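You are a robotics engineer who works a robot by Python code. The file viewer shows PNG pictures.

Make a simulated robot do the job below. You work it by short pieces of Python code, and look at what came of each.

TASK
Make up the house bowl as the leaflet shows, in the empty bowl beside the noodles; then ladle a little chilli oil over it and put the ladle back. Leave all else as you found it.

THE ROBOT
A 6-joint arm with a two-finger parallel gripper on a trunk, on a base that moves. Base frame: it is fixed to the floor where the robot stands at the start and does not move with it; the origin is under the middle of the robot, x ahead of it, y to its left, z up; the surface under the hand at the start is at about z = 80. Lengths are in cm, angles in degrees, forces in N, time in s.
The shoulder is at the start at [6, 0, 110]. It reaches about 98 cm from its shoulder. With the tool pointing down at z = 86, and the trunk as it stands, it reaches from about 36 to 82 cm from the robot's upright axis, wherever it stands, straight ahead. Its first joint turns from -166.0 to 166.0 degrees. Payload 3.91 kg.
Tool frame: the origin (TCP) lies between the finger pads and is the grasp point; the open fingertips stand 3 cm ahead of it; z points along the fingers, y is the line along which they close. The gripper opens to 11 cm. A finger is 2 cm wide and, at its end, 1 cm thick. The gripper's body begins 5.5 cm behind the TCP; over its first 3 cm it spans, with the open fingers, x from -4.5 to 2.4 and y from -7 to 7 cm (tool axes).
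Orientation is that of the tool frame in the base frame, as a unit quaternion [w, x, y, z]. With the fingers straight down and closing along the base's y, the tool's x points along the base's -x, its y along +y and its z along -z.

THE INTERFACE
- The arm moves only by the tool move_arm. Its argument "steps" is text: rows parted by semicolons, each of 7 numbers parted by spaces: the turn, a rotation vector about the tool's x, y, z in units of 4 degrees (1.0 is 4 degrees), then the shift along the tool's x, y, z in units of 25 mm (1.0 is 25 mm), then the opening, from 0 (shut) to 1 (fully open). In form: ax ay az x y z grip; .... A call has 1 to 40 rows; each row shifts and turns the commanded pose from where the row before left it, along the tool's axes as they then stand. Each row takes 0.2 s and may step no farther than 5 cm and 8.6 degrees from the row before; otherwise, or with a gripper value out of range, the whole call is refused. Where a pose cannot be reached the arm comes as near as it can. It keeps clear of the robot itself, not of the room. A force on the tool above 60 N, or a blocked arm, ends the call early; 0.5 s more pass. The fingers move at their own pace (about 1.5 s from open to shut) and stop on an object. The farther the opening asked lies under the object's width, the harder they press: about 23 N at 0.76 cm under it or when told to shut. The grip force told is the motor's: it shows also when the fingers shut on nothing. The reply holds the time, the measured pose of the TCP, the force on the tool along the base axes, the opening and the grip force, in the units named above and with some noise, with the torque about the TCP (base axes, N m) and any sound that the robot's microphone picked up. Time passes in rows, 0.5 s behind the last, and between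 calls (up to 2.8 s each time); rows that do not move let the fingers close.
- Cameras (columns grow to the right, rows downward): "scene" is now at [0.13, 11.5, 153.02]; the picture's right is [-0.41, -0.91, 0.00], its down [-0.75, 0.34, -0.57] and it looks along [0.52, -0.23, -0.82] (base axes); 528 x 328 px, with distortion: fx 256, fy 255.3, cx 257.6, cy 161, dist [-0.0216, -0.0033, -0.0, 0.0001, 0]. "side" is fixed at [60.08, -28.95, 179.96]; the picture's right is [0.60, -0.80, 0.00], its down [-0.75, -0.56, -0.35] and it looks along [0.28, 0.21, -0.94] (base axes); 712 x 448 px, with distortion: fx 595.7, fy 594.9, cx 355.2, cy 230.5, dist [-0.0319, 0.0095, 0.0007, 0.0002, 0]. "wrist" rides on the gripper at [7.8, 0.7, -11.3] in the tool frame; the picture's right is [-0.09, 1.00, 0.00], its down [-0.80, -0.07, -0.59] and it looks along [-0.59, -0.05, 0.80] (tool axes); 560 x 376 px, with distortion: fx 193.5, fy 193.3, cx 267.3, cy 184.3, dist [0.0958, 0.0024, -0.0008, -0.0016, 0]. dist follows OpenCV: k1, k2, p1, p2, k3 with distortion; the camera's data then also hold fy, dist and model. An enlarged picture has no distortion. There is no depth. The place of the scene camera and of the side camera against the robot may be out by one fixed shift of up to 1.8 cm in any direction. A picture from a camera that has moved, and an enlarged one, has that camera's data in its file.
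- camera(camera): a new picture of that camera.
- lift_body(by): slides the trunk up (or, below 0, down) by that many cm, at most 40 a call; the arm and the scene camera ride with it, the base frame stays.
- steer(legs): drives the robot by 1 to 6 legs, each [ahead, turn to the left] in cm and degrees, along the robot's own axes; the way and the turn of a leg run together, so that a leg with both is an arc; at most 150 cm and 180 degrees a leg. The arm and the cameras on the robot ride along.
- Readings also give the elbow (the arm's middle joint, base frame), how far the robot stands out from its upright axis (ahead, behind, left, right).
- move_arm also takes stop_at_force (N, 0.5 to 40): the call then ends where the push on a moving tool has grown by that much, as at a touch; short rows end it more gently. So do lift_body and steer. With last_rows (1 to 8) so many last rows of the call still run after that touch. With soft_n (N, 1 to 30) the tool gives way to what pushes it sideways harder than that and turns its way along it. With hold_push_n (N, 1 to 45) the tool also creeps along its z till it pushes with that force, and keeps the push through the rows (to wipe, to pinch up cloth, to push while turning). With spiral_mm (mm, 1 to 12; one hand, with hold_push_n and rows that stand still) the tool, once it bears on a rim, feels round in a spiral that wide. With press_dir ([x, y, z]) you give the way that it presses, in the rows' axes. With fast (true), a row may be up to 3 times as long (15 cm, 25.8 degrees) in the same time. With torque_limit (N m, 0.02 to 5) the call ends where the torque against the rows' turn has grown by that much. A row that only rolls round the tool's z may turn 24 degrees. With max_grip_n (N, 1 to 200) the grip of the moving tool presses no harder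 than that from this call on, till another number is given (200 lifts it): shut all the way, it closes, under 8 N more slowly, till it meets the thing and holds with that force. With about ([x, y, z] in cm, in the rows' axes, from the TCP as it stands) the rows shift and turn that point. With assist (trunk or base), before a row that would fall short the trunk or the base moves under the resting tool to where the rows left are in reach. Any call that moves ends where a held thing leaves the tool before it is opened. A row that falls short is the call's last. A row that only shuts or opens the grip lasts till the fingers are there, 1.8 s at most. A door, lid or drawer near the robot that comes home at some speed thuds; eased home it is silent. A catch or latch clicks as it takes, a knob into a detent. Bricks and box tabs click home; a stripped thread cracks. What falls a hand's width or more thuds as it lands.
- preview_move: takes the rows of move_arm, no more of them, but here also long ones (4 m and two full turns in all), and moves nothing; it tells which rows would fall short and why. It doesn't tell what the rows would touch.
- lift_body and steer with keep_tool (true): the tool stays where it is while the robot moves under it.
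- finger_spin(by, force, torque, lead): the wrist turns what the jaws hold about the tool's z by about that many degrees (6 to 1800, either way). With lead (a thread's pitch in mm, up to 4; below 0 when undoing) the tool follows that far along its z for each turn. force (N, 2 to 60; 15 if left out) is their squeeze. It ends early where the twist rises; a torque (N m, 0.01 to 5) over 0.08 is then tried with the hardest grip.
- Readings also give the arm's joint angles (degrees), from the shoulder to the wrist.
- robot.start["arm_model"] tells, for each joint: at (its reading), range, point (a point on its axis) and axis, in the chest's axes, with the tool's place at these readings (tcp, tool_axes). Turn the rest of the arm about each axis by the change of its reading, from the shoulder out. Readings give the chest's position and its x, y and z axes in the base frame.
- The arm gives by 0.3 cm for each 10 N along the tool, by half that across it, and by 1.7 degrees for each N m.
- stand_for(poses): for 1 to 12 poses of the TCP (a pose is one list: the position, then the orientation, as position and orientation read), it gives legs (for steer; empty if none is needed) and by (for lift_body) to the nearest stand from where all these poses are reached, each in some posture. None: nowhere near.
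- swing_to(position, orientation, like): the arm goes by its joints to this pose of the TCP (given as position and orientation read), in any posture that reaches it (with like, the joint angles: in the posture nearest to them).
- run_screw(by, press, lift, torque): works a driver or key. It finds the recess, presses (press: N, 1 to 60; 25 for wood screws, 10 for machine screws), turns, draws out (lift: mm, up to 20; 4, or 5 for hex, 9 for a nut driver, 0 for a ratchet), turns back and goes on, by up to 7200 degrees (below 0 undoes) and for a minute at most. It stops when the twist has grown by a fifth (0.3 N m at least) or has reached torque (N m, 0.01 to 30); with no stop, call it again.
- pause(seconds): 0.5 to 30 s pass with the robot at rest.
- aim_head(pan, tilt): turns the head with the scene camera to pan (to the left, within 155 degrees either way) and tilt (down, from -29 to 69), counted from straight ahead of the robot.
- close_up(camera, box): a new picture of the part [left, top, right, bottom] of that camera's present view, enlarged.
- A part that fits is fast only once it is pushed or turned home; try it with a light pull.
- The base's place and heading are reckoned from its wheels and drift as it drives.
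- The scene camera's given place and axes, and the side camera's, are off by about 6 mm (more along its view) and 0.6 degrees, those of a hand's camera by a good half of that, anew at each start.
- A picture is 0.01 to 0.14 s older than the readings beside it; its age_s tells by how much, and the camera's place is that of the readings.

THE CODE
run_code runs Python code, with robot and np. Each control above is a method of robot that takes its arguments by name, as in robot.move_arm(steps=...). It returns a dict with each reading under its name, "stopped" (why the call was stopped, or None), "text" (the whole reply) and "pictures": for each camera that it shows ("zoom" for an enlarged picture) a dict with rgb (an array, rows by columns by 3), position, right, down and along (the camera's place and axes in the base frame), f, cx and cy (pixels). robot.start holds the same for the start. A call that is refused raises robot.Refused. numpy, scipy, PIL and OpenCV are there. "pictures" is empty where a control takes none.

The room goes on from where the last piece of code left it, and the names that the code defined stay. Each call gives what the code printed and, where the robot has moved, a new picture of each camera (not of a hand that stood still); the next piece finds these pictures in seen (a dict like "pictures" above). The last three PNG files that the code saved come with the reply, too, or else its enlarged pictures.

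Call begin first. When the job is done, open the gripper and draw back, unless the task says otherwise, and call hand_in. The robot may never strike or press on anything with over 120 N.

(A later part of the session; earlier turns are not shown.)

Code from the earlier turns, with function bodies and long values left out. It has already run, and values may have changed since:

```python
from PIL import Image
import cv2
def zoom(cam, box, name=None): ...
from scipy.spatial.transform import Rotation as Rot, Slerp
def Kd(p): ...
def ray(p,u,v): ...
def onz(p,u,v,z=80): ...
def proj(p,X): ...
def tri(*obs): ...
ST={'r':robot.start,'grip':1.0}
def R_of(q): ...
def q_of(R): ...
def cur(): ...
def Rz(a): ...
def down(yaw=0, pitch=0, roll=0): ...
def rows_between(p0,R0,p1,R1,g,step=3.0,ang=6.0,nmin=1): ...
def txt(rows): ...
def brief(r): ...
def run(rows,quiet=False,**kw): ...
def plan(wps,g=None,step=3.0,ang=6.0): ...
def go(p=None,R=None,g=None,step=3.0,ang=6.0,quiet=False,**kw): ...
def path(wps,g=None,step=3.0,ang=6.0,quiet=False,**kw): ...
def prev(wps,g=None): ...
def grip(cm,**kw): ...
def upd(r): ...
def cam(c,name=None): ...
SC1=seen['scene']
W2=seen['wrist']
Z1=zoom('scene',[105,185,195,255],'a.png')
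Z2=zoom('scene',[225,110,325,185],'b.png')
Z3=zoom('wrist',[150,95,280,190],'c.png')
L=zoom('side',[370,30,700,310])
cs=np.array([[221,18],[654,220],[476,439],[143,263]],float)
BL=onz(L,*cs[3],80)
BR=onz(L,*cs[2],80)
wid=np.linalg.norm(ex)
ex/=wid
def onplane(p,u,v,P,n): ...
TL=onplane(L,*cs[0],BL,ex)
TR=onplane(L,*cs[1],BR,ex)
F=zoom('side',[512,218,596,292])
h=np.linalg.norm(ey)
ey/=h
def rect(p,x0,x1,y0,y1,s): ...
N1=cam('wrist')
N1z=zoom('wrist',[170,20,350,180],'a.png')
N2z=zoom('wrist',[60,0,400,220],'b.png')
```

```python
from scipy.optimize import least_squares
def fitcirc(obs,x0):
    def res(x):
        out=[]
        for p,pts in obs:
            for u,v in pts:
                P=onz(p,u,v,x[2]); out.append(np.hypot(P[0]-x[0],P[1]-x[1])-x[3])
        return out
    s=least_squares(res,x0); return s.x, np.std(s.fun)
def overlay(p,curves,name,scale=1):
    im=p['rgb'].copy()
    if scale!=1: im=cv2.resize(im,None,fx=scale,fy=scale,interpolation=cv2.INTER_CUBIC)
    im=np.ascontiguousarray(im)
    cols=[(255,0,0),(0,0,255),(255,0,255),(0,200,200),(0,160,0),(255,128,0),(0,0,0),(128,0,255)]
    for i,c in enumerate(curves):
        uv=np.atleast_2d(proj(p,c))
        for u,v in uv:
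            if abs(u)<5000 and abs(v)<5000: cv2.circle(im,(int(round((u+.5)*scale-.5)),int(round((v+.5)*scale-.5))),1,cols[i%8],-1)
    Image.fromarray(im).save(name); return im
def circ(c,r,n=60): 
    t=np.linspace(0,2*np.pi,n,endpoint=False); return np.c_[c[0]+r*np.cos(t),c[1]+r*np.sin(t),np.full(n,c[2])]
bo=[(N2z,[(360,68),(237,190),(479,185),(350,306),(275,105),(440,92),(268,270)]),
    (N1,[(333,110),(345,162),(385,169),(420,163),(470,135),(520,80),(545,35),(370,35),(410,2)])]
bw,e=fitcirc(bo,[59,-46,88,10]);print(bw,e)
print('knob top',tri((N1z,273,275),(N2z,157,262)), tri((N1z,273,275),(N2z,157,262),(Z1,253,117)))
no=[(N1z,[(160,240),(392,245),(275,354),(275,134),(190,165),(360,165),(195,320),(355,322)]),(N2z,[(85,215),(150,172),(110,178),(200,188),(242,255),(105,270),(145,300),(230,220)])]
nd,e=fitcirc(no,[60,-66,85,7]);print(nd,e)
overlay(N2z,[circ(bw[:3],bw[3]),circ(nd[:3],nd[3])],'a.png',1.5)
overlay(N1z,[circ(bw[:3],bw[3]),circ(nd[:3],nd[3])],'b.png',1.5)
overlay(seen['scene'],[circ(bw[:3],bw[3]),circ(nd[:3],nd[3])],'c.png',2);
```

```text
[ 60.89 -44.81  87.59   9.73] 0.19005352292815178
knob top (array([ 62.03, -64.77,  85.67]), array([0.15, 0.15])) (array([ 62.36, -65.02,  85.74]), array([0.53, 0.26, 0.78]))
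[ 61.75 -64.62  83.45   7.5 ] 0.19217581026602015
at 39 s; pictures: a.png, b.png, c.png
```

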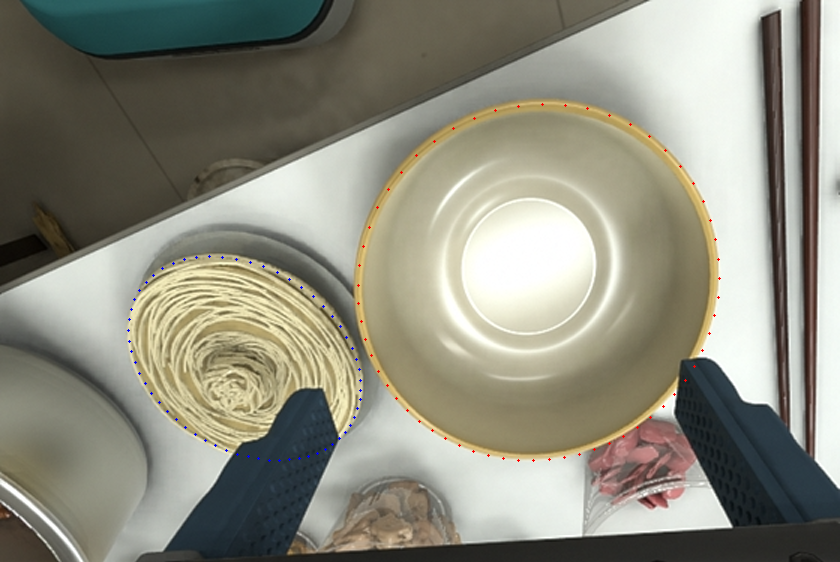

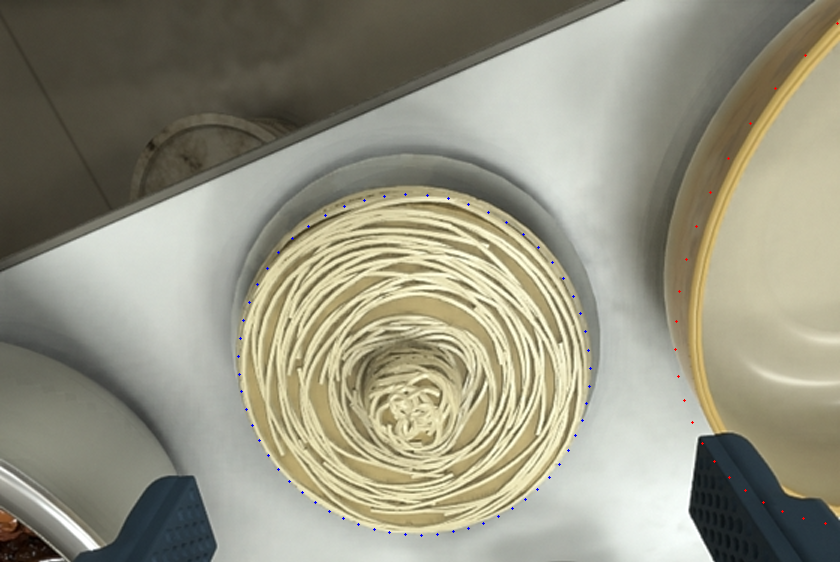

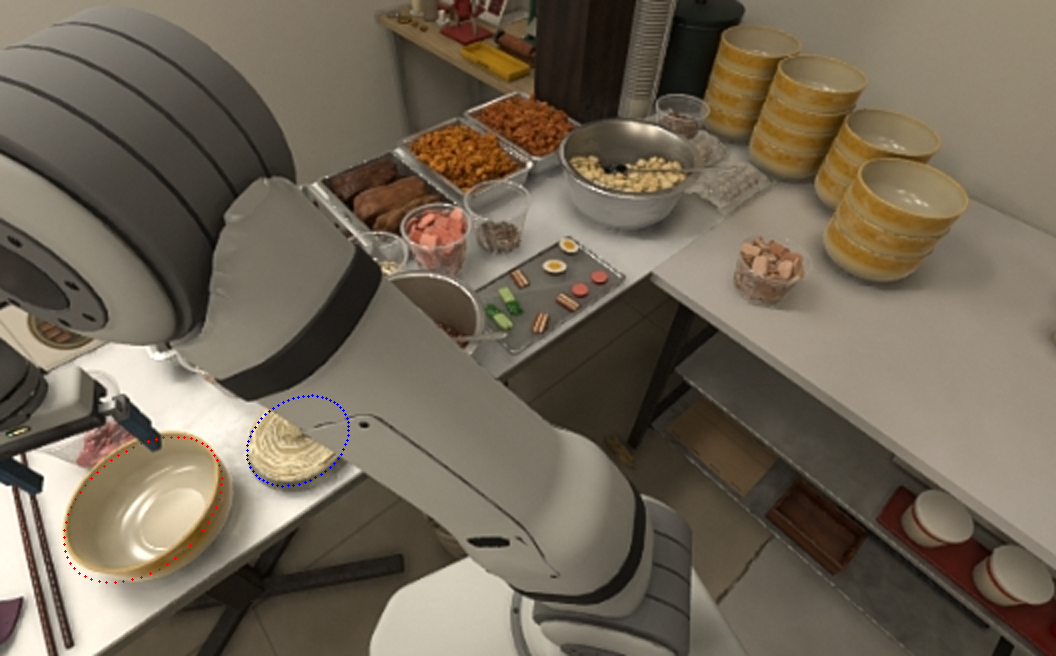

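```python
print('spoon tip',tri((Z2,166,250),(W2,262,81)))
print('pot rim', fitcirc([(W2,[(265,122),(366,125),(316,76),(316,174)]),(SC1,[(168,165),(241,160),(205,136),(205,190)])],[62,-86,93,11]))
for n,a,b in [('saus1',(370,122),(114,208)),('saus2',(327,150),(176,185)),('pork1',(302,177),(217,155)),('pork2',(242,222),(306,115)),('pork3',(196,126),(321,265)),('gA',(177,178),(363,205)),('gB',(150,212),(408,168)),('egg',(272,99),(228,272))]:
    print(n,tri((Z2,*a),(Z3,*b)),onz(Z3,*b,81.5))
print('tub rim',tri((SC1,247,97),(W2,232,208)))
print('big bowl',onz(SC1,310,78,92))
```

```text
spoon tip (array([ 50.17, -94.62,  99.66]), array([0.23, 0.23]))
pot rim (array([ 63.57, -86.44,  94.51,  10.81]), np.float64(0.13683486156280242))
saus1 (array([  63.14, -124.57,   83.35]), array([0.19, 0.19])) [  63.83 -125.5    81.5 ]
saus2 (array([  62.58, -119.29,   83.36]), array([0.15, 0.15])) [  63.26 -120.09   81.5 ]
pork1 (array([  61.12, -115.37,   83.61]), array([0.17, 0.17])) [  61.85 -116.13   81.5 ]
pork2 (array([  60.01, -108.33,   83.47]), array([0.15, 0.15])) [  60.66 -108.8    81.5 ]
pork3 (array([  71.19, -111.44,   83.6 ]), array([0.06, 0.06])) [  72.29 -112.16   81.5 ]
gA (array([  67.49, -106.91,   82.92]), array([0.11, 0.11])) [  68.17 -107.21   81.5 ]
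gB (array([  65.47, -102.84,   83.06]), array([0.13, 0.13])) [  66.16 -103.05   81.5 ]
egg (array([  69.58, -118.34,   84.41]), array([0.24, 0.24])) [  71.08 -119.58   81.5 ]
tub rim (array([  70.83, -106.39,  105.27]), array([0., 0.]))
big bowl [  82.88 -145.92   92.  ]
at 39 s; pictures: none, as the robot has not moved
```

```python
TV=[]
r=path([([56,-50,112],down(-8,0)),([62,-100,112],down(0,0)),([66,-113,105],down(7,0))])
def snap(box=None):
    robot.pause(seconds=0.5)
    r=robot.camera(camera='wrist'); p=r['pictures']['wrist']
    z=zoom('wrist',box or [110,0,430,215])
    return p,z
TV.append(snap())
Image.fromarray(TV[-1][1]['rgb']).save('a.png')
prev([([66,-113,105],down(90,0))])
prev([([66,-113,105],down(-80,0))])
G1=zoom('scene',[230,0,400,170],'b.png')
```

```text
t 44.7 pos [  66.29 -112.86  104.77] q [0.001, -0.059, 0.998, 0.0] F [ 0.  -0.1 -0.5] T [0.02 0.01 0.  ] open 11.0 gf 0.0 J [21.7, 31.4, 0.0, 91.4, 0.1, 57.1, -37.7] 
every row is in reach
every row is in reach
at 45 s; pictures: scene, wrist, side, a.png, b.png
```

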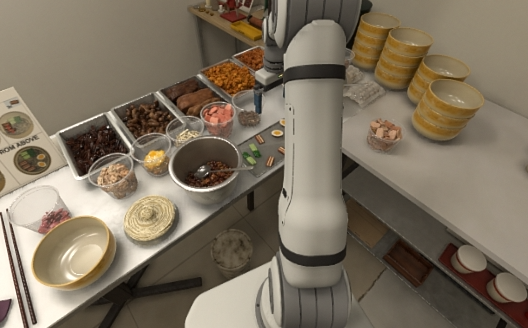

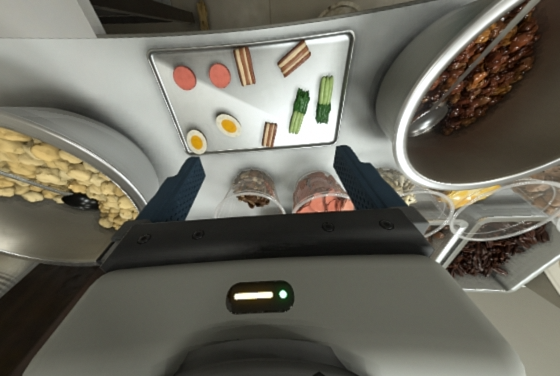

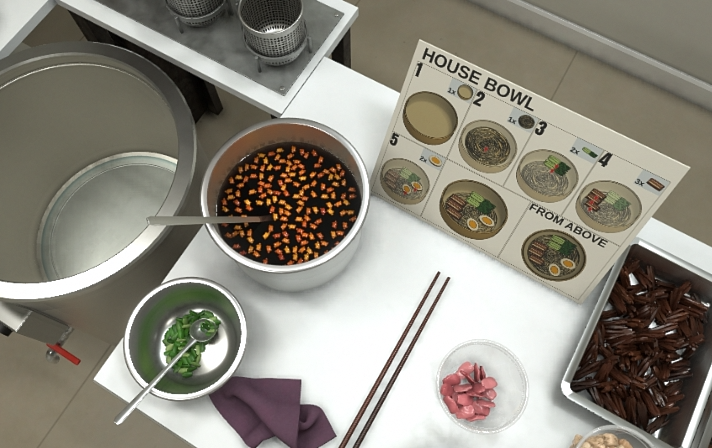

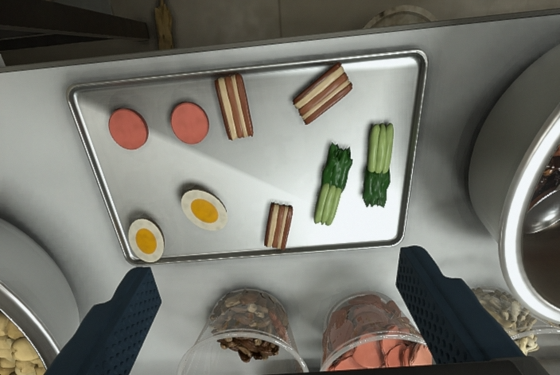

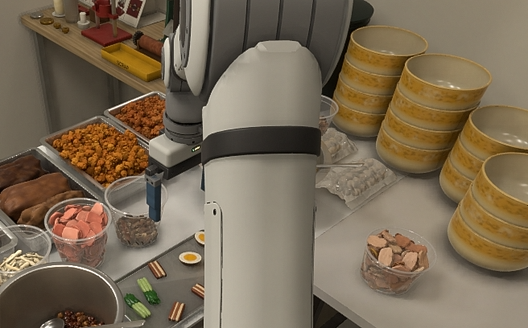

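```python
r=go([66,-114,105],down(90,0)); TV.append(snap()); Image.fromarray(TV[-1][1]['rgb']).save('a.png')
r=go([62,-120,105],down(50,0)); TV.append(snap()); Image.fromarray(TV[-1][1]['rgb']).save('b.png')
r=path([([66,-114,106],down(0,0)),([66,-116,105],down(-80,0))]); TV.append(snap()); Image.fromarray(TV[-1][1]['rgb']).save('c.png')
```

```text
t 48.4 pos [  66.06 -114.21  104.99] q [0.003, 0.71, -0.704, -0.002] F [ 0.1  0.3 -0.7] T [ 0.   -0.01 -0.04] open 11.0 gf 0.1 J [22.9, 32.1, 0.0, 89.7, -0.2, 58.6, -122.4] 
t 50.8 pos [  61.86 -119.92  105.02] q [0.002, -0.422, 0.907, 0.0] F [-0.2 -0.1 -0.2] T [ 0.01  0.   -0.03] open 11.0 gf 0.0 J [29.9, 31.9, 0.0, 90.0, 0.2, 58.0, -88.9] 
t 56.4 pos [  66.   -115.96  105.06] q [-0.002, 0.641, 0.767, -0.001] F [-0.9  0.9 -0.3] T [0.02 0.01 0.  ] open 11.0 gf 0.1 J [24.4, 33.4, 0.0, 87.4, 0.0, 59.4, 46.4]
at 57 s; pictures: scene, wrist, side, a.png, b.png, c.png
```

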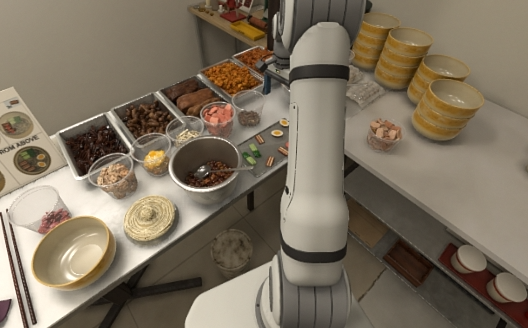

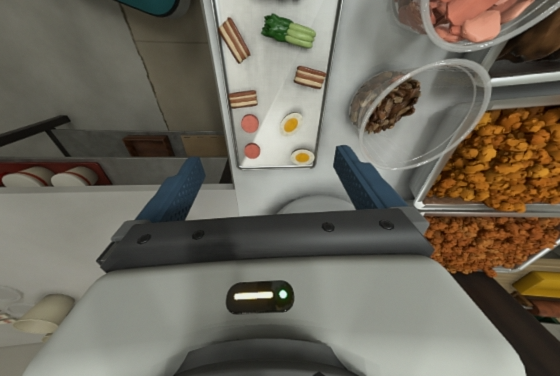

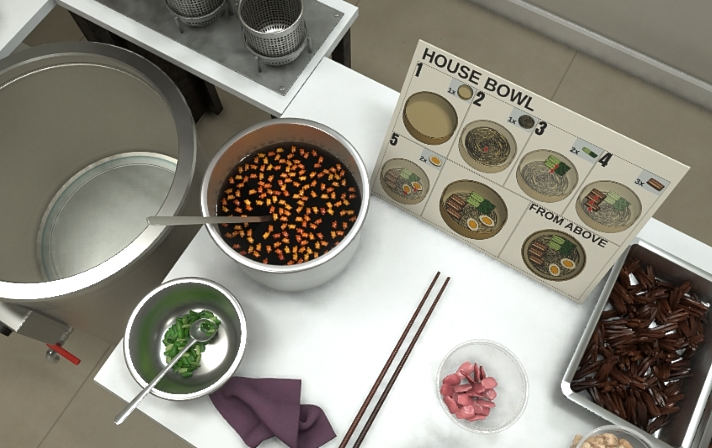

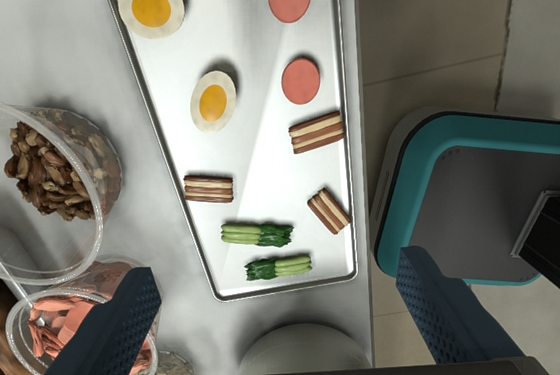

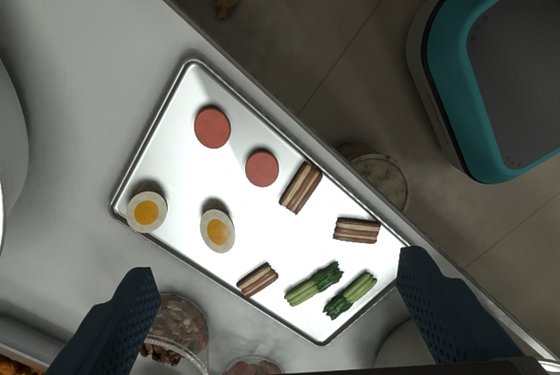

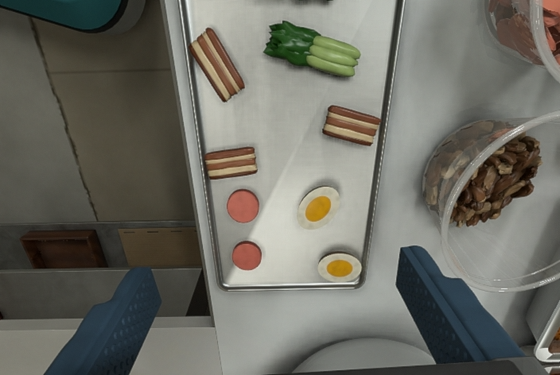

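```python
def blob(p,u,v,tol=28,win=30):
    im=cv2.GaussianBlur(p['rgb'],(3,3),0); lab=cv2.cvtColor(im,cv2.COLOR_RGB2LAB).astype(float)
    c=lab[int(v)-2:int(v)+3,int(u)-2:int(u)+3].reshape(-1,3).mean(0)
    d=np.linalg.norm((lab-c)*[0.3,1,1],axis=2)
    ch=np.linalg.norm(c[1:]-128)
    m=(d<ch*0.5).astype(np.uint8)
    n,l=cv2.connectedComponents(m);k=l[int(v),int(u)];ys,xs=np.nonzero(l==k)
    return xs.mean(),ys.mean(),len(xs)
seeds={0:{'s1':(128,129),'s2':(189,123),'e1':(204,210),'e2':(146,241)},
       1:{'s2':(301,80),'e1':(213,103)},
       2:{'s1':(212,127),'s2':(261,167),'e1':(218,231),'e2':(147,212)},
       3:{'s1':(246,255),'s2':(242,205),'e1':(318,208),'e2':(339,268)}}
OB=[]
for i,d in seeds.items():
    for n,(u,v) in d.items():
        b=blob(TV[i][1],u,v); OB.append((i,n,b[0],b[1])); print(i,n,np.round(b,1))
names=['s1','s2','e1','e2']
for n in names: print(n,tri(*[(TV[i][1],u,v) for i,m,u,v in OB if m==n]))
def corr(p,x):
    M=np.array([p['right'],p['down'],p['along']]).T
    q=dict(p); q['position']=np.array(p['position'])+M@x[:3]
    M2=M@Rot.from_rotvec(np.radians(x[3:6])).as_matrix()
    q['right'],q['down'],q['along']=M2.T
    return q
def res(x):
    out=[]
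    for i,n,u,v in OB:
        k=names.index(n); out+=list((proj(corr(TV[i][1],x),x[6+3*k:9+3*k])-[u,v])/0.7)
    out+=list(x[:3]/0.3)+list(x[3:6]/0.35)
    return out
x0=np.r_[np.zeros(6),np.concatenate([tri(*[(TV[i][1],u,v) for i,m,u,v in OB if m==n])[0] for n in names])]
s=least_squares(res,x0);print(s.x[:6],s.x[6:].reshape(-1,3),np.std(s.fun[:-6])*0.7,np.std(res(x0)[:-6])*.7)
HE=s.x[:6]
```

```text
0 s1 [ 127.4  128.9 1153. ]
0 s2 [ 189.1  123.1 1175. ]
0 e1 [204.  210.5 480. ]
0 e2 [145.8 240.8 416. ]
1 s2 [ 300.3   81.1 1336. ]
1 e1 [212.5 102.4 798. ]
2 s1 [ 211.8  128.1 1069. ]
2 s2 [261.6 168.8 869. ]
2 e1 [216.7 231.5 425. ]
2 e2 [145.7 212.3 472. ]
3 s1 [246.3 256.  614. ]
3 s2 [242.5 206.2 791. ]
3 e1 [317.7 208.3 486. ]
3 e2 [339.2 267.9 354. ]
s1 (array([  63.86, -125.48,   82.06]), array([0.19, 0.07, 0.12]))
s2 (array([  63.24, -120.14,   82.24]), array([0.16, 0.12, 0.15, 0.13]))
e1 (array([  70.32, -119.35,   83.22]), array([0.16, 0.13, 0.17, 0.13]))
e2 (array([  73.6 , -125.4 ,   83.13]), array([0.2 , 0.07, 0.13]))
[ 0.01 -0.21 -0.17  0.27  0.18 -0.4 ] [[  63.83 -125.82   80.74]
 [  63.15 -120.36   80.75]
 [  70.52 -119.47   81.78]
 [  73.93 -125.66   81.83]] 0.25479877557251707 1.141041637369707
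at 57 s; pictures: none, as the robot has not moved
```

```python
r=go([66,-119,105],down(7,0),quiet=True)
r=go([65,-121,93],down(7,0)); TV.append(snap()); Image.fromarray(TV[-1][1]['rgb']).save('a.png')
r=go([55,-121,96],down(7,25)); TV.append(snap()); Image.fromarray(TV[-1][1]['rgb']).save('b.png')
r=go([64,-120,103],down(7,-20)); TV.append(snap()); Image.fromarray(TV[-1][1]['rgb']).save('c.png')
for i in (4,5,6): print(i,[ (n,proj(corr(TV[i][1],HE),s.x[6+3*k:9+3*k])) for k,n in enumerate(names)])
```

```text
t 61.9 pos [  65.   -121.06   93.24] q [0.001, -0.06, 0.998, 0.0] F [-0.5 -0.4  0.5] T [-0.01  0.01  0.01] open 11.0 gf 0.0 J [29.0, 44.9, 0.0, 87.1, 0.2, 48.1, -44.9] 
t 63.9 pos [  54.95 -120.82   96.11] q [0.216, -0.058, 0.975, 0.01] F [-0.3  0.5 -0.1] T [0.03 0.02 0.  ] open 11.0 gf 0.1 J [43.3, 30.5, 0.0, 113.9, 45.8, 30.1, -98.3] 
t 66.5 pos [  64.22 -120.16  102.73] q [-0.172, -0.061, 0.983, -0.013] F [0.1 0.4 0.3] T [0.01 0.01 0.01] open 11.0 gf 0.0 J [24.3, 43.7, 0.0, 74.6, -13.2, 77.3, -35.8] 
4 [('s1', array([200.93, 184.9 ])), ('s2', array([285.92, 177.47])), ('e1', array([292.56, 285.4 ])), ('e2', array([211.29, 320.35]))]
5 [('s1', array([200.84, 203.21])), ('s2', array([269.34, 197.88])), ('e1', array([276.17, 265.41])), ('e2', array([214.62, 285.78]))]
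6 [('s1', array([222.  , 247.18])), ('s2', array([278.48, 243.11])), ('e1', array([283.23, 319.77])), ('e2', array([220.95, 348.32]))]
at 67 s; pictures: scene, wrist, side, a.png, b.png, c.png
```

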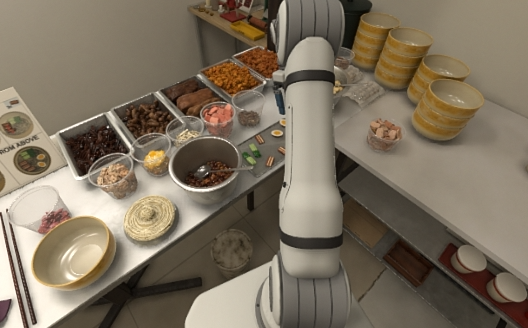

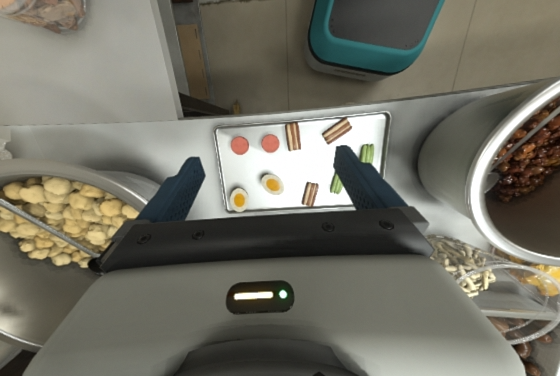

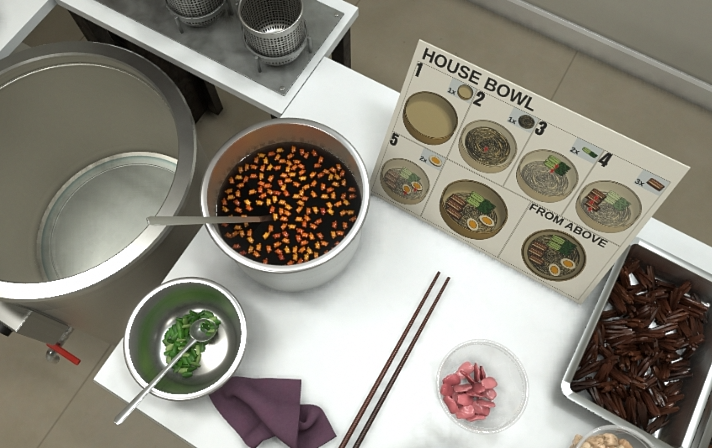

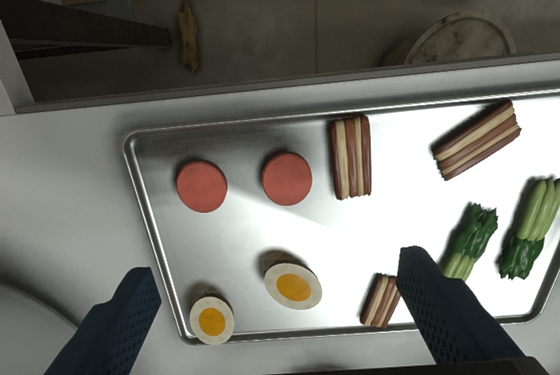

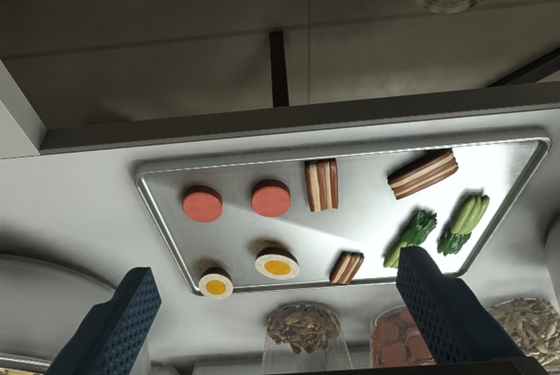

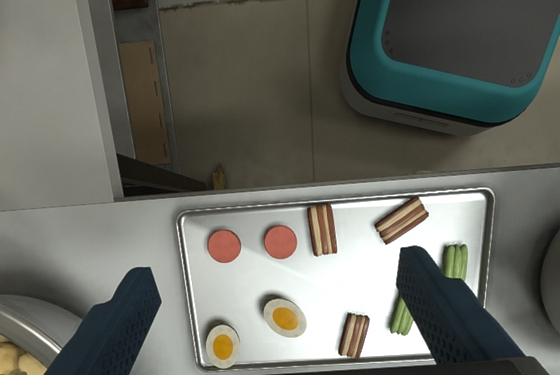

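```python
seeds2={4:{'s1':(202,186),'s2':(287,179),'e1':(293,287),'e2':(212,321)},
5:{'s1':(202,205),'s2':(271,199),'e1':(277,267),'e2':(216,287)},
6:{'s1':(224,246),'s2':(280,242),'e1':(285,318),'e2':(222,346)}}
for i,d in seeds2.items():
    for n,(u,v) in d.items():
        b=blob(TV[i][1],u,v); OB.append((i,n,b[0],b[1]))
def res(x):
    out=[]
    for i,n,u,v in OB:
        k=names.index(n); out+=list((proj(corr(TV[i][1],x),x[6+3*k:9+3*k])-[u,v])/(0.5 if n[0]=='e' else 1.2))
    out+=list(x[:3]/0.3)+list(x[3:6]/0.35)
    return out
s=least_squares(res,s.x);print(s.x[:6],s.x[6:].reshape(-1,3),np.std(s.fun[:-6]))
HE=s.x[:6]
def C(p): return corr(p,HE)
YAW=6.7
UP=np.array([np.cos(np.radians(YAW)),np.sin(np.radians(YAW)),0]);RT=np.array([UP[1],-UP[0],0])
def topmap(p,c,z,hw,hh,s=25,name=None,grid=True,marks=[]):
    # map with up = base +x, right = base -y
    ys=c[1]+hw-np.arange(int(2*hw*s))/s; xs=c[0]+hh-np.arange(int(2*hh*s))/s
    Y,X=np.meshgrid(ys,xs);P=np.stack([X,Y,np.full_like(X,z)],-1)
    uv=proj(p,P.reshape(-1,3)).reshape(*X.shape,2).astype(np.float32)
    im=np.ascontiguousarray(cv2.remap(p['rgb'],uv[...,0],uv[...,1],cv2.INTER_CUBIC))
    f=lambda x,y:(int(round((c[1]+hw-y)*s)),int(round((c[0]+hh-x)*s)))
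    if grid:
        for x in range(int(np.ceil(c[0]-hh)),int(c[0]+hh)+1):
            for y in range(int(np.ceil(c[1]-hw)),int(np.floor(c[1]+hw))+1):
                cv2.circle(im,f(x,y),2 if (x%5==0 and y%5==0) else 1,(0,0,255),-1)
            if x%2==0: cv2.putText(im,str(x),(2,f(x,0)[1]+4),0,0.4,(255,0,255),1)
        for y in range(int(np.ceil(c[1]-hw)),int(np.floor(c[1]+hw))+1):
            if y%2==0: cv2.putText(im,str(y),(f(0,y)[0]-14,12),0,0.4,(255,0,255),1)
    for m in marks:
        m=np.atleast_2d(m)
        if len(m)==1: cv2.drawMarker(im,f(*m[0,:2]),(255,0,0),0,10,1)
        else: cv2.polylines(im,[np.array([f(*q[:2]) for q in m])],True,(255,0,0),1)
    if name: Image.fromarray(im).save(name)
    return im
topmap(C(TV[0][1]),[67,-114],81.1,16,11,32,'a.png');
topmap(C(TV[1][1]),[67,-114],81.1,16,11,32,'b.png');
topmap(C(TV[3][1]),[67,-114],81.1,16,11,32,'c.png');
```

```text
[ 0.05 -0.36 -0.43 -0.3  -0.05 -0.1 ] [[  63.77 -125.75   81.24]
 [  63.14 -120.31   81.24]
 [  70.47 -119.48   82.24]
 [  73.83 -125.68   82.26]] 0.618084712099477
at 67 s; pictures: a.png, b.png, c.png
```

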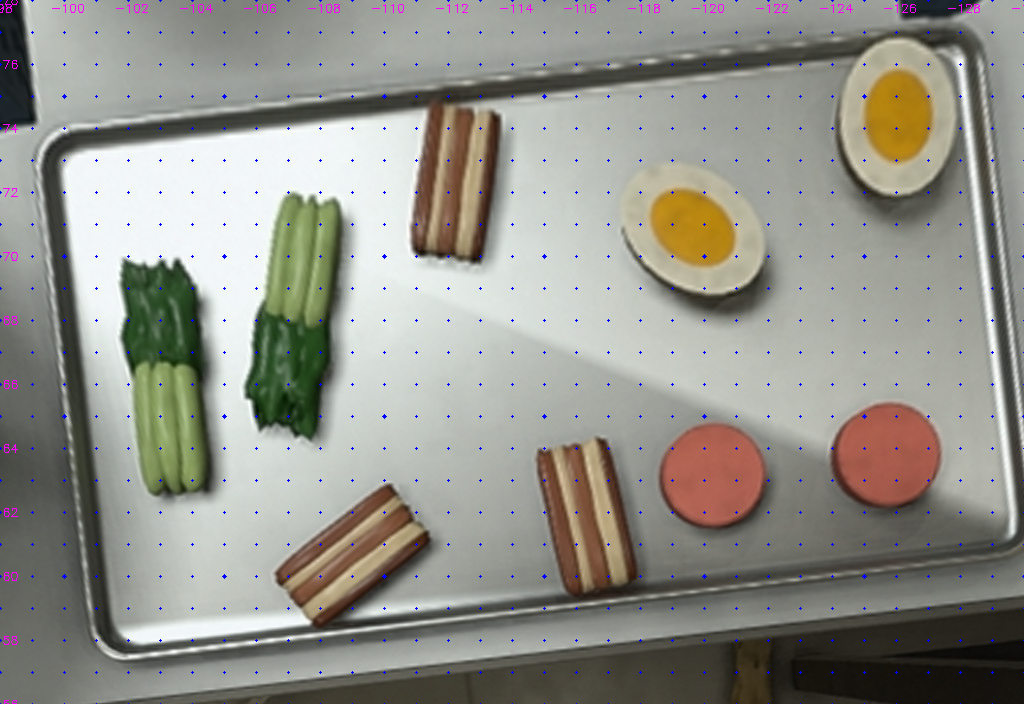

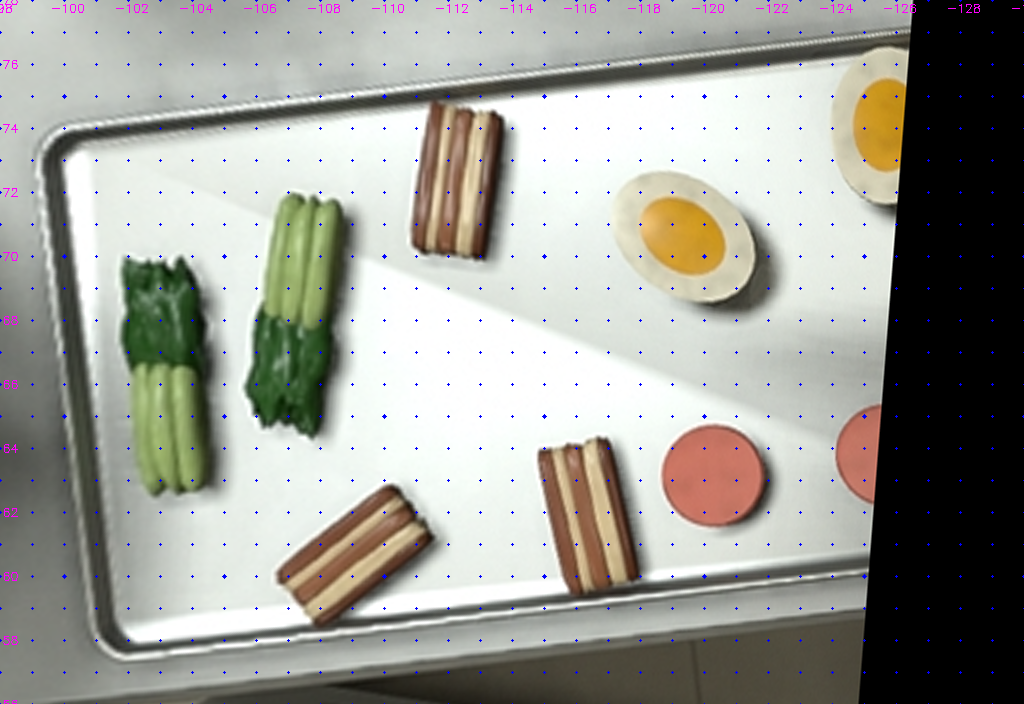

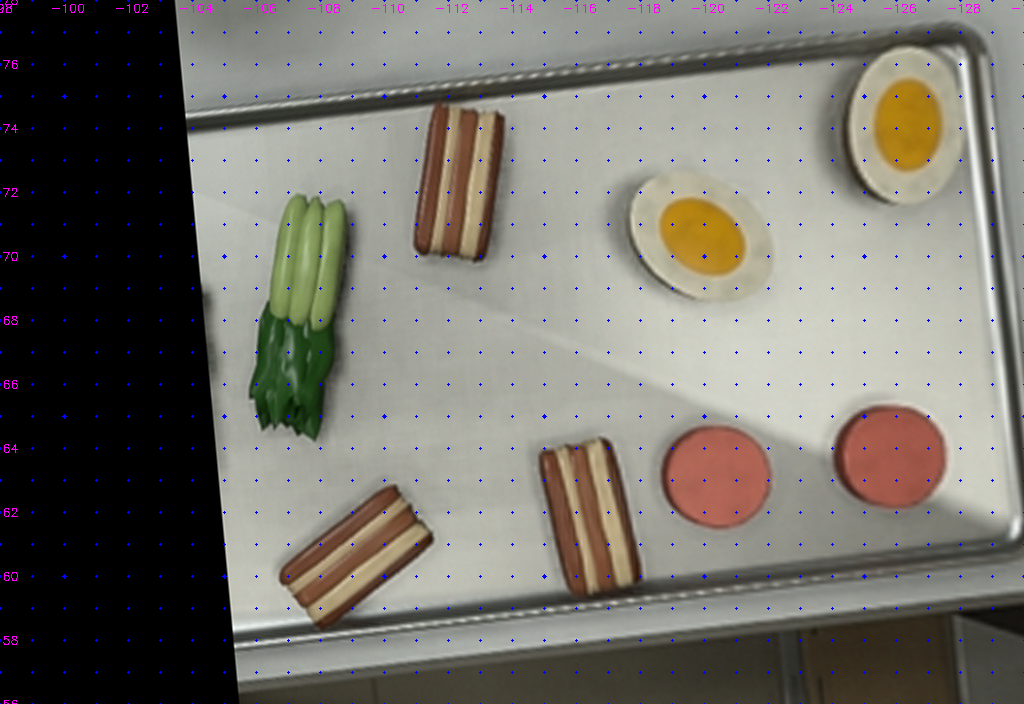

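```python
r=go([66.8,-114.5,92],down(7,0),g=0.0)
r=go([66.8,-114.5,84.4],down(7,0),step=1.5)
r=go([66.8,-114.5,84.4],down(7,0))
FC=cam('wrist','a.png')
r=go([66.8,-114.5,82.4],down(7,0),step=0.08,stop_at_force=2.0)
print(r['text'])
r=upd(robot.pause(seconds=0.5))
r=go([66.8,-114.5,88],down(7,0),step=1.5)
```

```text
t 68.5 pos [  66.72 -114.4    92.3 ] q [-0.002, -0.064, 0.998, 0.002] F [-0.3  0.1  0.4] T [-0.04 -0.02  0.02] open 0.38 gf 0.1 J [22.8, 43.1, 0.0, 93.0, 0.1, 44.2, -39.1] 
t 70.2 pos [  66.63 -114.46   84.09] q [-0.001, -0.059, 0.998, 0.003] F [-1.4 -0.2 -0.2] T [-0.01 -0.04  0.01] open 0.0 gf 17.3 J [22.9, 51.2, 0.0, 92.2, 0.2, 36.9, -38.7] 
t 70.8 pos [  66.82 -114.41   84.44] q [0.002, -0.059, 0.998, 0.0] F [-0.1  0.   0.9] T [ 0.05 -0.01 -0.02] open 0.0 gf 17.3 J [22.8, 50.8, 0.0, 92.4, 0.1, 36.7, -38.6] 
t 74.6 pos [  66.86 -114.56   83.34] q [0.001, -0.064, 0.998, 0.0] F [-0.8  1.4  1.1] T [-0.01  0.02  0.04] open 0.0 gf 16.8 J [22.8, 52.0, 0.0, 92.0, 0.1, 35.8, -39.1] STOP:stopped in row 16: the force on the tool changed by as much as was asked; the commanded pose now lies on the row's line, as far along as the tool got
time_s: 74.6
position: [66.86, -114.56, 83.34]
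orientation: [0.001, -0.064, 0.998, 0.0]
wrist_force: [-0.8, 1.4, 1.1]
torque: [-0.01, 0.02, 0.04]
opening: 0.0
finger_force: 16.8
joint angles: [22.8, 52.0, 0.0, 92.0, 0.1, 35.8, -39.1]
elbow: [45.55, -101.38, 131.51]
joints allow a turn about the tool's z of: [210.0, -130.0]
trunk travel left (down, up): [-52.5, 8.5]
robot x, y, heading: [11.37, -82.87, -8.8]
stands out: [65.9, 26.0, 26.3, 28.8]
chest position: [10.98, -82.77, 109.89]
chest axes: [[0.9878, -0.1555, -0.0001], [0.1555, 0.9878, 0.0], [0.0001, 0.0, 1.0]]
head pan, tilt: [-24.9, 50.1]
stopped in row 16: the force on the tool changed by as much as was asked; the commanded pose now lies on the row's line, as far along as the tool got
t 75.1 pos [  66.87 -114.56   83.34] q [0.001, -0.064, 0.998, 0.0] F [-0.4  0.   0.4] T [-0.02  0.02 -0.01] open 0.0 gf 17.6 J [22.8, 52.0, 0.0, 92.0, 0.1, 35.9, -39.1] 
t 76.4 pos [  66.98 -114.36   87.98] q [-0.001, -0.06, 0.998, -0.004] F [-0.2 -0.2 -0.1] T [ 0.04  0.   -0.03] open 0.0 gf 17.7 J [22.5, 47.2, 0.0, 92.7, -0.7, 40.0, -37.7]
at 76 s; pictures: scene, wrist, side, a.png
```

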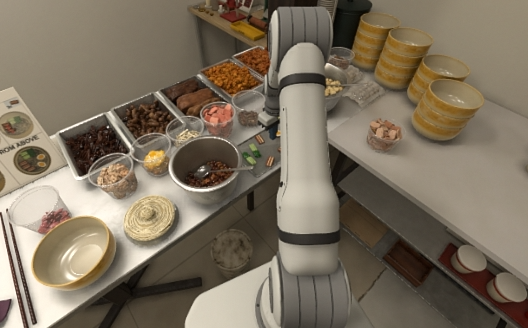

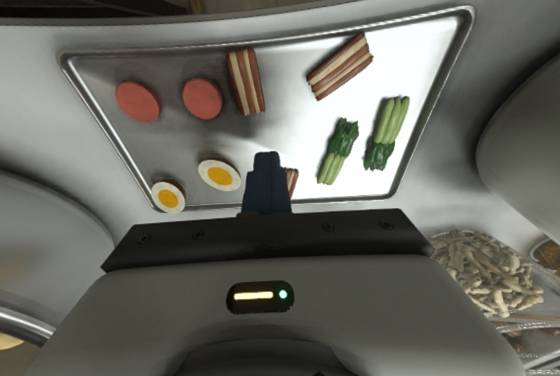

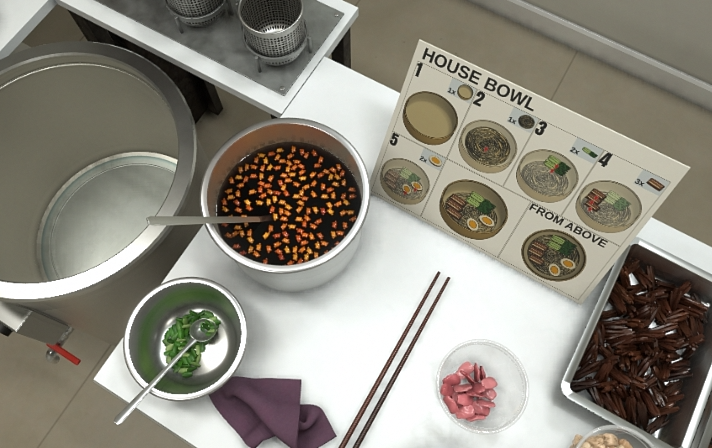

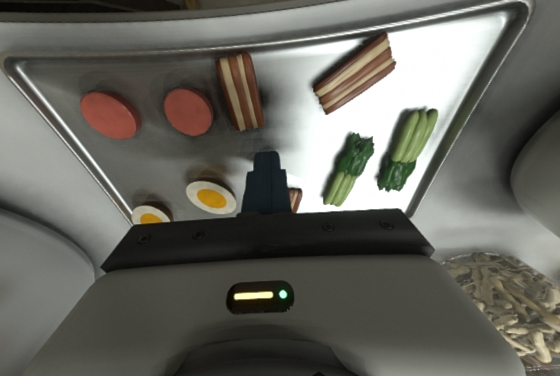

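```python
def go(p=None,R=None,g=None,step=3.0,ang=6.0,quiet=False,settle=2,**kw):
    return path([(p,R)],g,step,ang,quiet,settle,**kw)
def path(wps,g=None,step=3.0,ang=6.0,quiet=False,settle=2,**kw):
    if g is not None: ST['grip']=g
    rows=plan(wps,None,step,ang)
    if 'stop_at_force' not in kw: rows+= [[0,0,0,0,0,0,ST['grip']]]*settle
    return run(rows,quiet=quiet,**kw)
def snap(box=None):
    p=robot.camera(camera='wrist')['pictures']['wrist']
    z=zoom('wrist',box or [110,0,430,215])
    return C(p),C(z)
r=path([([66.8,-114.5,108],down(7,0)),([62,-65,108],down(7,0))],g=1.0)
r=go([62,-65,98],down(7,0))
NA=snap()
r=path([([62,-62,102],down(7,0)),([60,-45,102],down(7,0))])
NB=snap()
r=go([61,-52,102],down(90,0))
NC=snap([110,0,430,215])
r=go([61,-58,102],down(-70,0))
ND=snap([110,0,430,215])
im=np.vstack([np.hstack([NA[1]['rgb'],NB[1]['rgb']]),np.hstack([NC[1]['rgb'],ND[1]['rgb']])]);Image.fromarray(im).save('a.png')
```

```text
t 81.8 pos [ 61.79 -65.19 108.19] q [0.001, -0.06, 0.998, 0.001] F [-0.7  0.8  0.3] T [0.01 0.01 0.02] open 11.03 gf 0.1 J [-31.3, 18.0, 0.0, 107.1, 0.2, 54.9, 15.3] 
t 83.2 pos [ 61.7  -65.18  98.03] q [0.001, -0.06, 0.998, 0.001] F [-0.4 -0.2  0.9] T [ 0.   -0.02  0.02] open 11.03 gf 0.1 J [-31.3, 26.8, 0.0, 112.2, 0.3, 40.9, 15.2] 
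t 85.3 pos [ 60.14 -44.78 102.1 ] q [-0.003, -0.063, 0.998, -0.001] F [-1.4 -0.2  0.1] T [0.01 0.01 0.  ] open 11.03 gf 0.0 J [-51.0, 34.4, 0.0, 90.7, -0.1, 55.3, 34.7] 
t 88.5 pos [ 61.02 -52.15 101.89] q [0.0, 0.708, -0.706, 0.0] F [ 0.5 -0.8  0.4] T [0.01 0.03 0.02] open 11.03 gf 0.0 J [-44.5, 29.8, 0.0, 99.3, 0.0, 50.8, -54.6] 
t 94.5 pos [ 60.91 -57.97 101.96] q [0.0, 0.574, 0.819, 0.001] F [-0.6 -0.3  1.1] T [-0.03  0.04 -0.04] open 11.03 gf 0.0 J [-39.2, 26.0, 0.0, 105.9, -0.1, 48.1, 100.4]
at 94 s; pictures: scene, wrist, side, a.png
```

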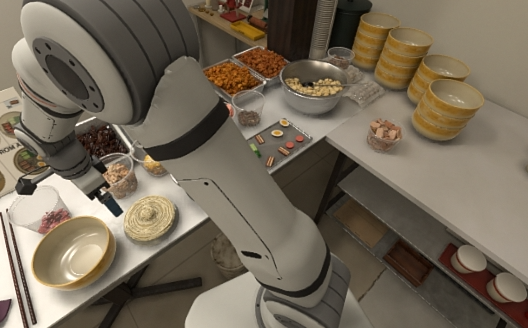

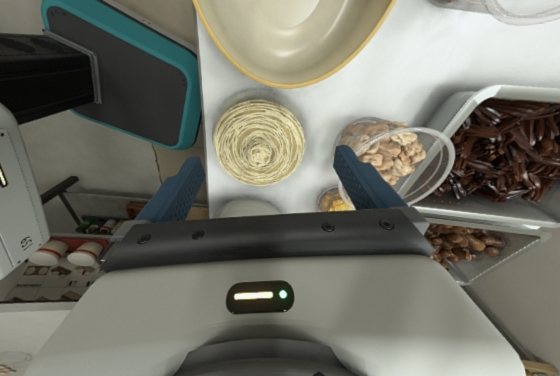

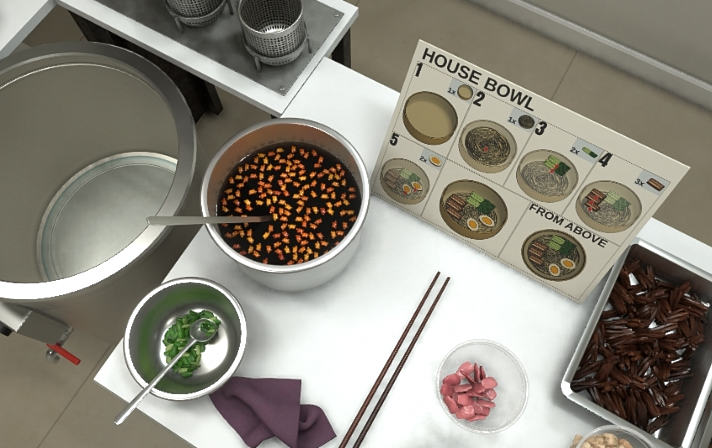

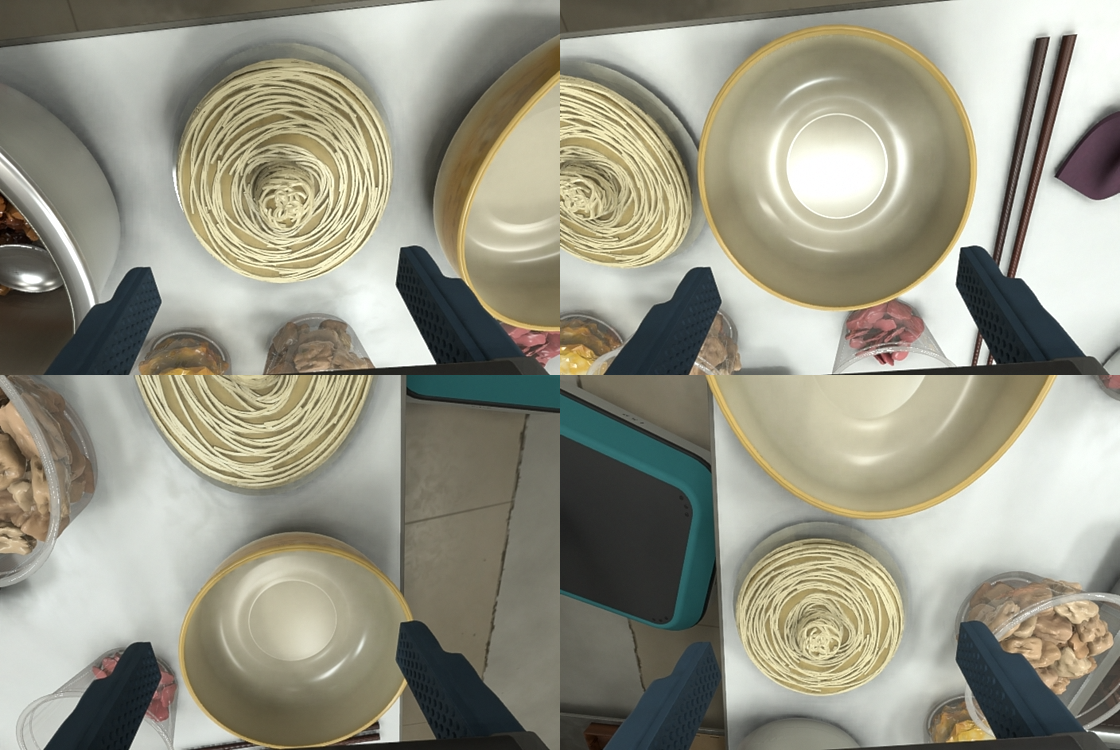

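```python
def edgefit(views,x0,chan,sign=-1,win=0.5,iters=3,skip=lambda p,u,v:False):
    x=np.array(x0,float)
    for it in range(iters):
        obs=[]
        for p in views:
            lab=cv2.cvtColor(p['rgb'],cv2.COLOR_RGB2LAB).astype(np.float32)[...,chan]
            H,W=lab.shape;pts=[]
            for t in np.linspace(0,2*np.pi,72,endpoint=False):
                rr=x[3]+np.linspace(-win,win,41)
                uv=proj(p,np.c_[x[0]+rr*np.cos(t),x[1]+rr*np.sin(t),np.full(41,x[2])])
                if uv.min()<3 or uv[:,0].max()>W-3 or uv[:,1].max()>H-3: continue
                pr=cv2.remap(lab,uv[None,:,0].astype(np.float32),uv[None,:,1].astype(np.float32),cv2.INTER_LINEAR)[0]
                g=sign*np.gradient(cv2.GaussianBlur(pr[None],(0,0),1.5)[0]);k=g.argmax()
                if g[k]>0.8 and 2<k<38: pts.append(uv[k])
            obs.append((p,pts))
        rays=[ray(p,*q) for p,pts in obs for q in pts];O=np.array([a for a,b in rays]);Wd=np.array([b for a,b in rays])
        def res(x):
            P=O+Wd*((x[2]-O[:,2])/Wd[:,2])[:,None];return np.hypot(P[:,0]-x[0],P[:,1]-x[1])-x[3]
        s=least_squares(res,x,loss='cauchy',f_scale=0.08);x=s.x
    return x,np.median(np.abs(s.fun)),len(rays)
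bw,e,n=edgefit([NA[1],NB[1],NC[1],ND[1],C(N2z)],[60.9,-44.8,87.3,9.6],2,win=0.8);print('bowl',bw,e,n)
nd,e,n=edgefit([NA[1],NB[1],NC[1],ND[1],C(N1z)],[61.8,-64.7,83.2,7.4],2,win=0.7);print('noodle',nd,e,n)
print('floor circle',fitcirc([(NB[1],[(227,166),(327,166),(277,114),(277,218)]),(NC[1],[(248,246),(337,246),(292,205),(292,286)])],[61,-45,80.6,4]))
kt=tri((NA[1],287,207),(ND[1],260,266),(C(N1z),273,275),(C(N2z),157,262));print('knob',kt)
a=topmap(NA[1],nd,kt[0][2]-0.5,5,5,50,marks=[nd[:3]]);b=topmap(ND[1],nd,kt[0][2]-0.5,5,5,50,marks=[nd[:3]])
Image.fromarray(np.hstack([a,b])).save('a.png')
a=topmap(NA[1],nd,nd[2],9,9,28,marks=[circ(nd,nd[3])]);b=topmap(ND[1],nd,nd[2],9,9,28,marks=[circ(nd,nd[3])])
Image.fromarray(np.hstack([a,b])).save('b.png')
zoom('scene',[20,180,190,300],'c.png');
```

```text
bowl [ 59.88 -44.75  88.92   9.37] 0.03968528842340646 257
noodle [ 61.33 -64.52  83.39   7.67] 0.038027447924278146 290
floor circle (array([ 59.91, -44.69,  81.2 ,   4.3 ]), np.float64(0.05917912213341464))
knob (array([ 61.5 , -64.45,  86.27]), array([0.09, 0.08, 0.22, 0.18]))
at 94 s; pictures: a.png, b.png, c.png
```

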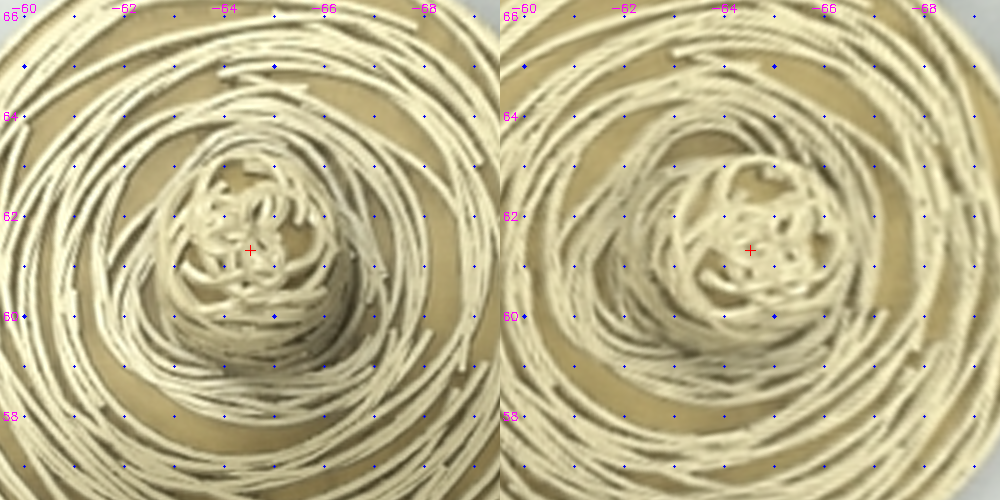

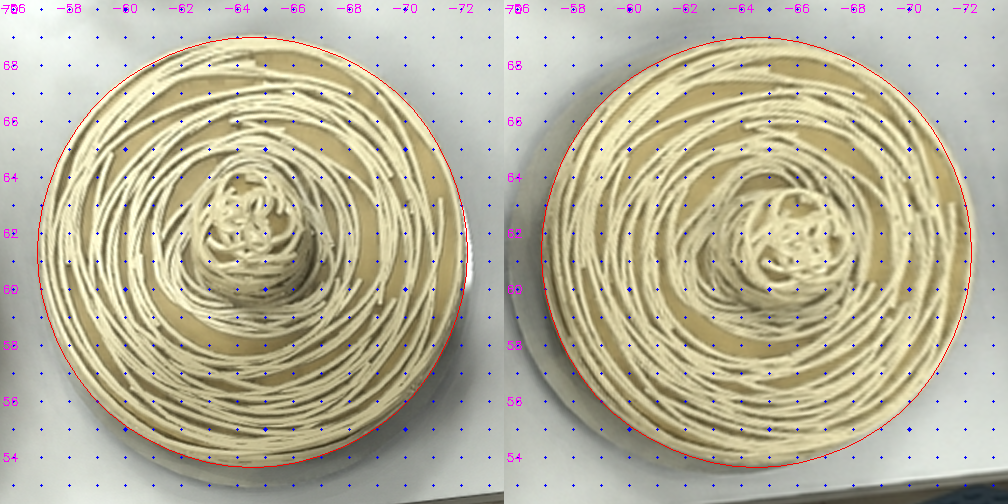

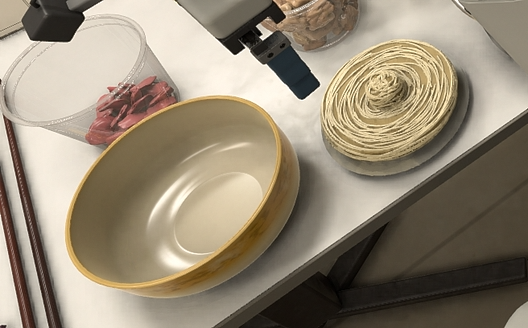

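```python
BC=np.array([59.9,-44.72,0])
r=go([61.35,-64.5,100],down(7,0),g=6/11)
r=go([61.35,-64.5,91],down(7,0),step=2)
r=go([61.35,-64.5,86.95],down(7,0),step=0.5,stop_at_force=4)
r=go([61.35,-64.5,86.95],down(7,0))
zoom('wrist',[170,80,370,220],'a.png');
```

```text
t 97.6 pos [ 61.52 -64.47  99.92] q [0.002, -0.062, 0.998, 0.001] F [-0.9 -0.1 -0.5] T [-0.01 -0.03  0.01] open 6.04 gf 0.1 J [-32.2, 24.8, 0.0, 111.7, 0.1, 43.3, 16.0] 
t 99.4 pos [ 61.15 -64.55  91.15] q [-0.002, -0.062, 0.998, -0.003] F [ 0.2 -0.4 -0.1] T [-0.01  0.    0.01] open 6.04 gf 0.0 J [-32.4, 34.1, 0.0, 114.0, -0.4, 32.2, 16.8] 
t 101.9 pos [ 61.42 -64.41  87.14] q [0.001, -0.062, 0.998, 0.0] F [-0.4  0.4  1.9] T [-0.03  0.    0.02] open 6.04 gf 0.1 J [-32.3, 38.8, 0.0, 113.7, 0.0, 27.4, 16.3] STOP:stopped in row 9: the force on the tool changed by as much as was asked; the commanded pose now lies on the row's line, as far along as the tool got
t 102.7 pos [ 61.4  -64.42  87.14] q [0.0, -0.059, 0.998, 0.0] F [2.7 0.4 6.1] T [ 0.02 -0.02 -0.04] open 6.03 gf 0.0 J [-32.3, 38.8, 0.0, 113.7, -0.1, 27.3, 16.7]
at 103 s; pictures: scene, wrist, side, a.png
```

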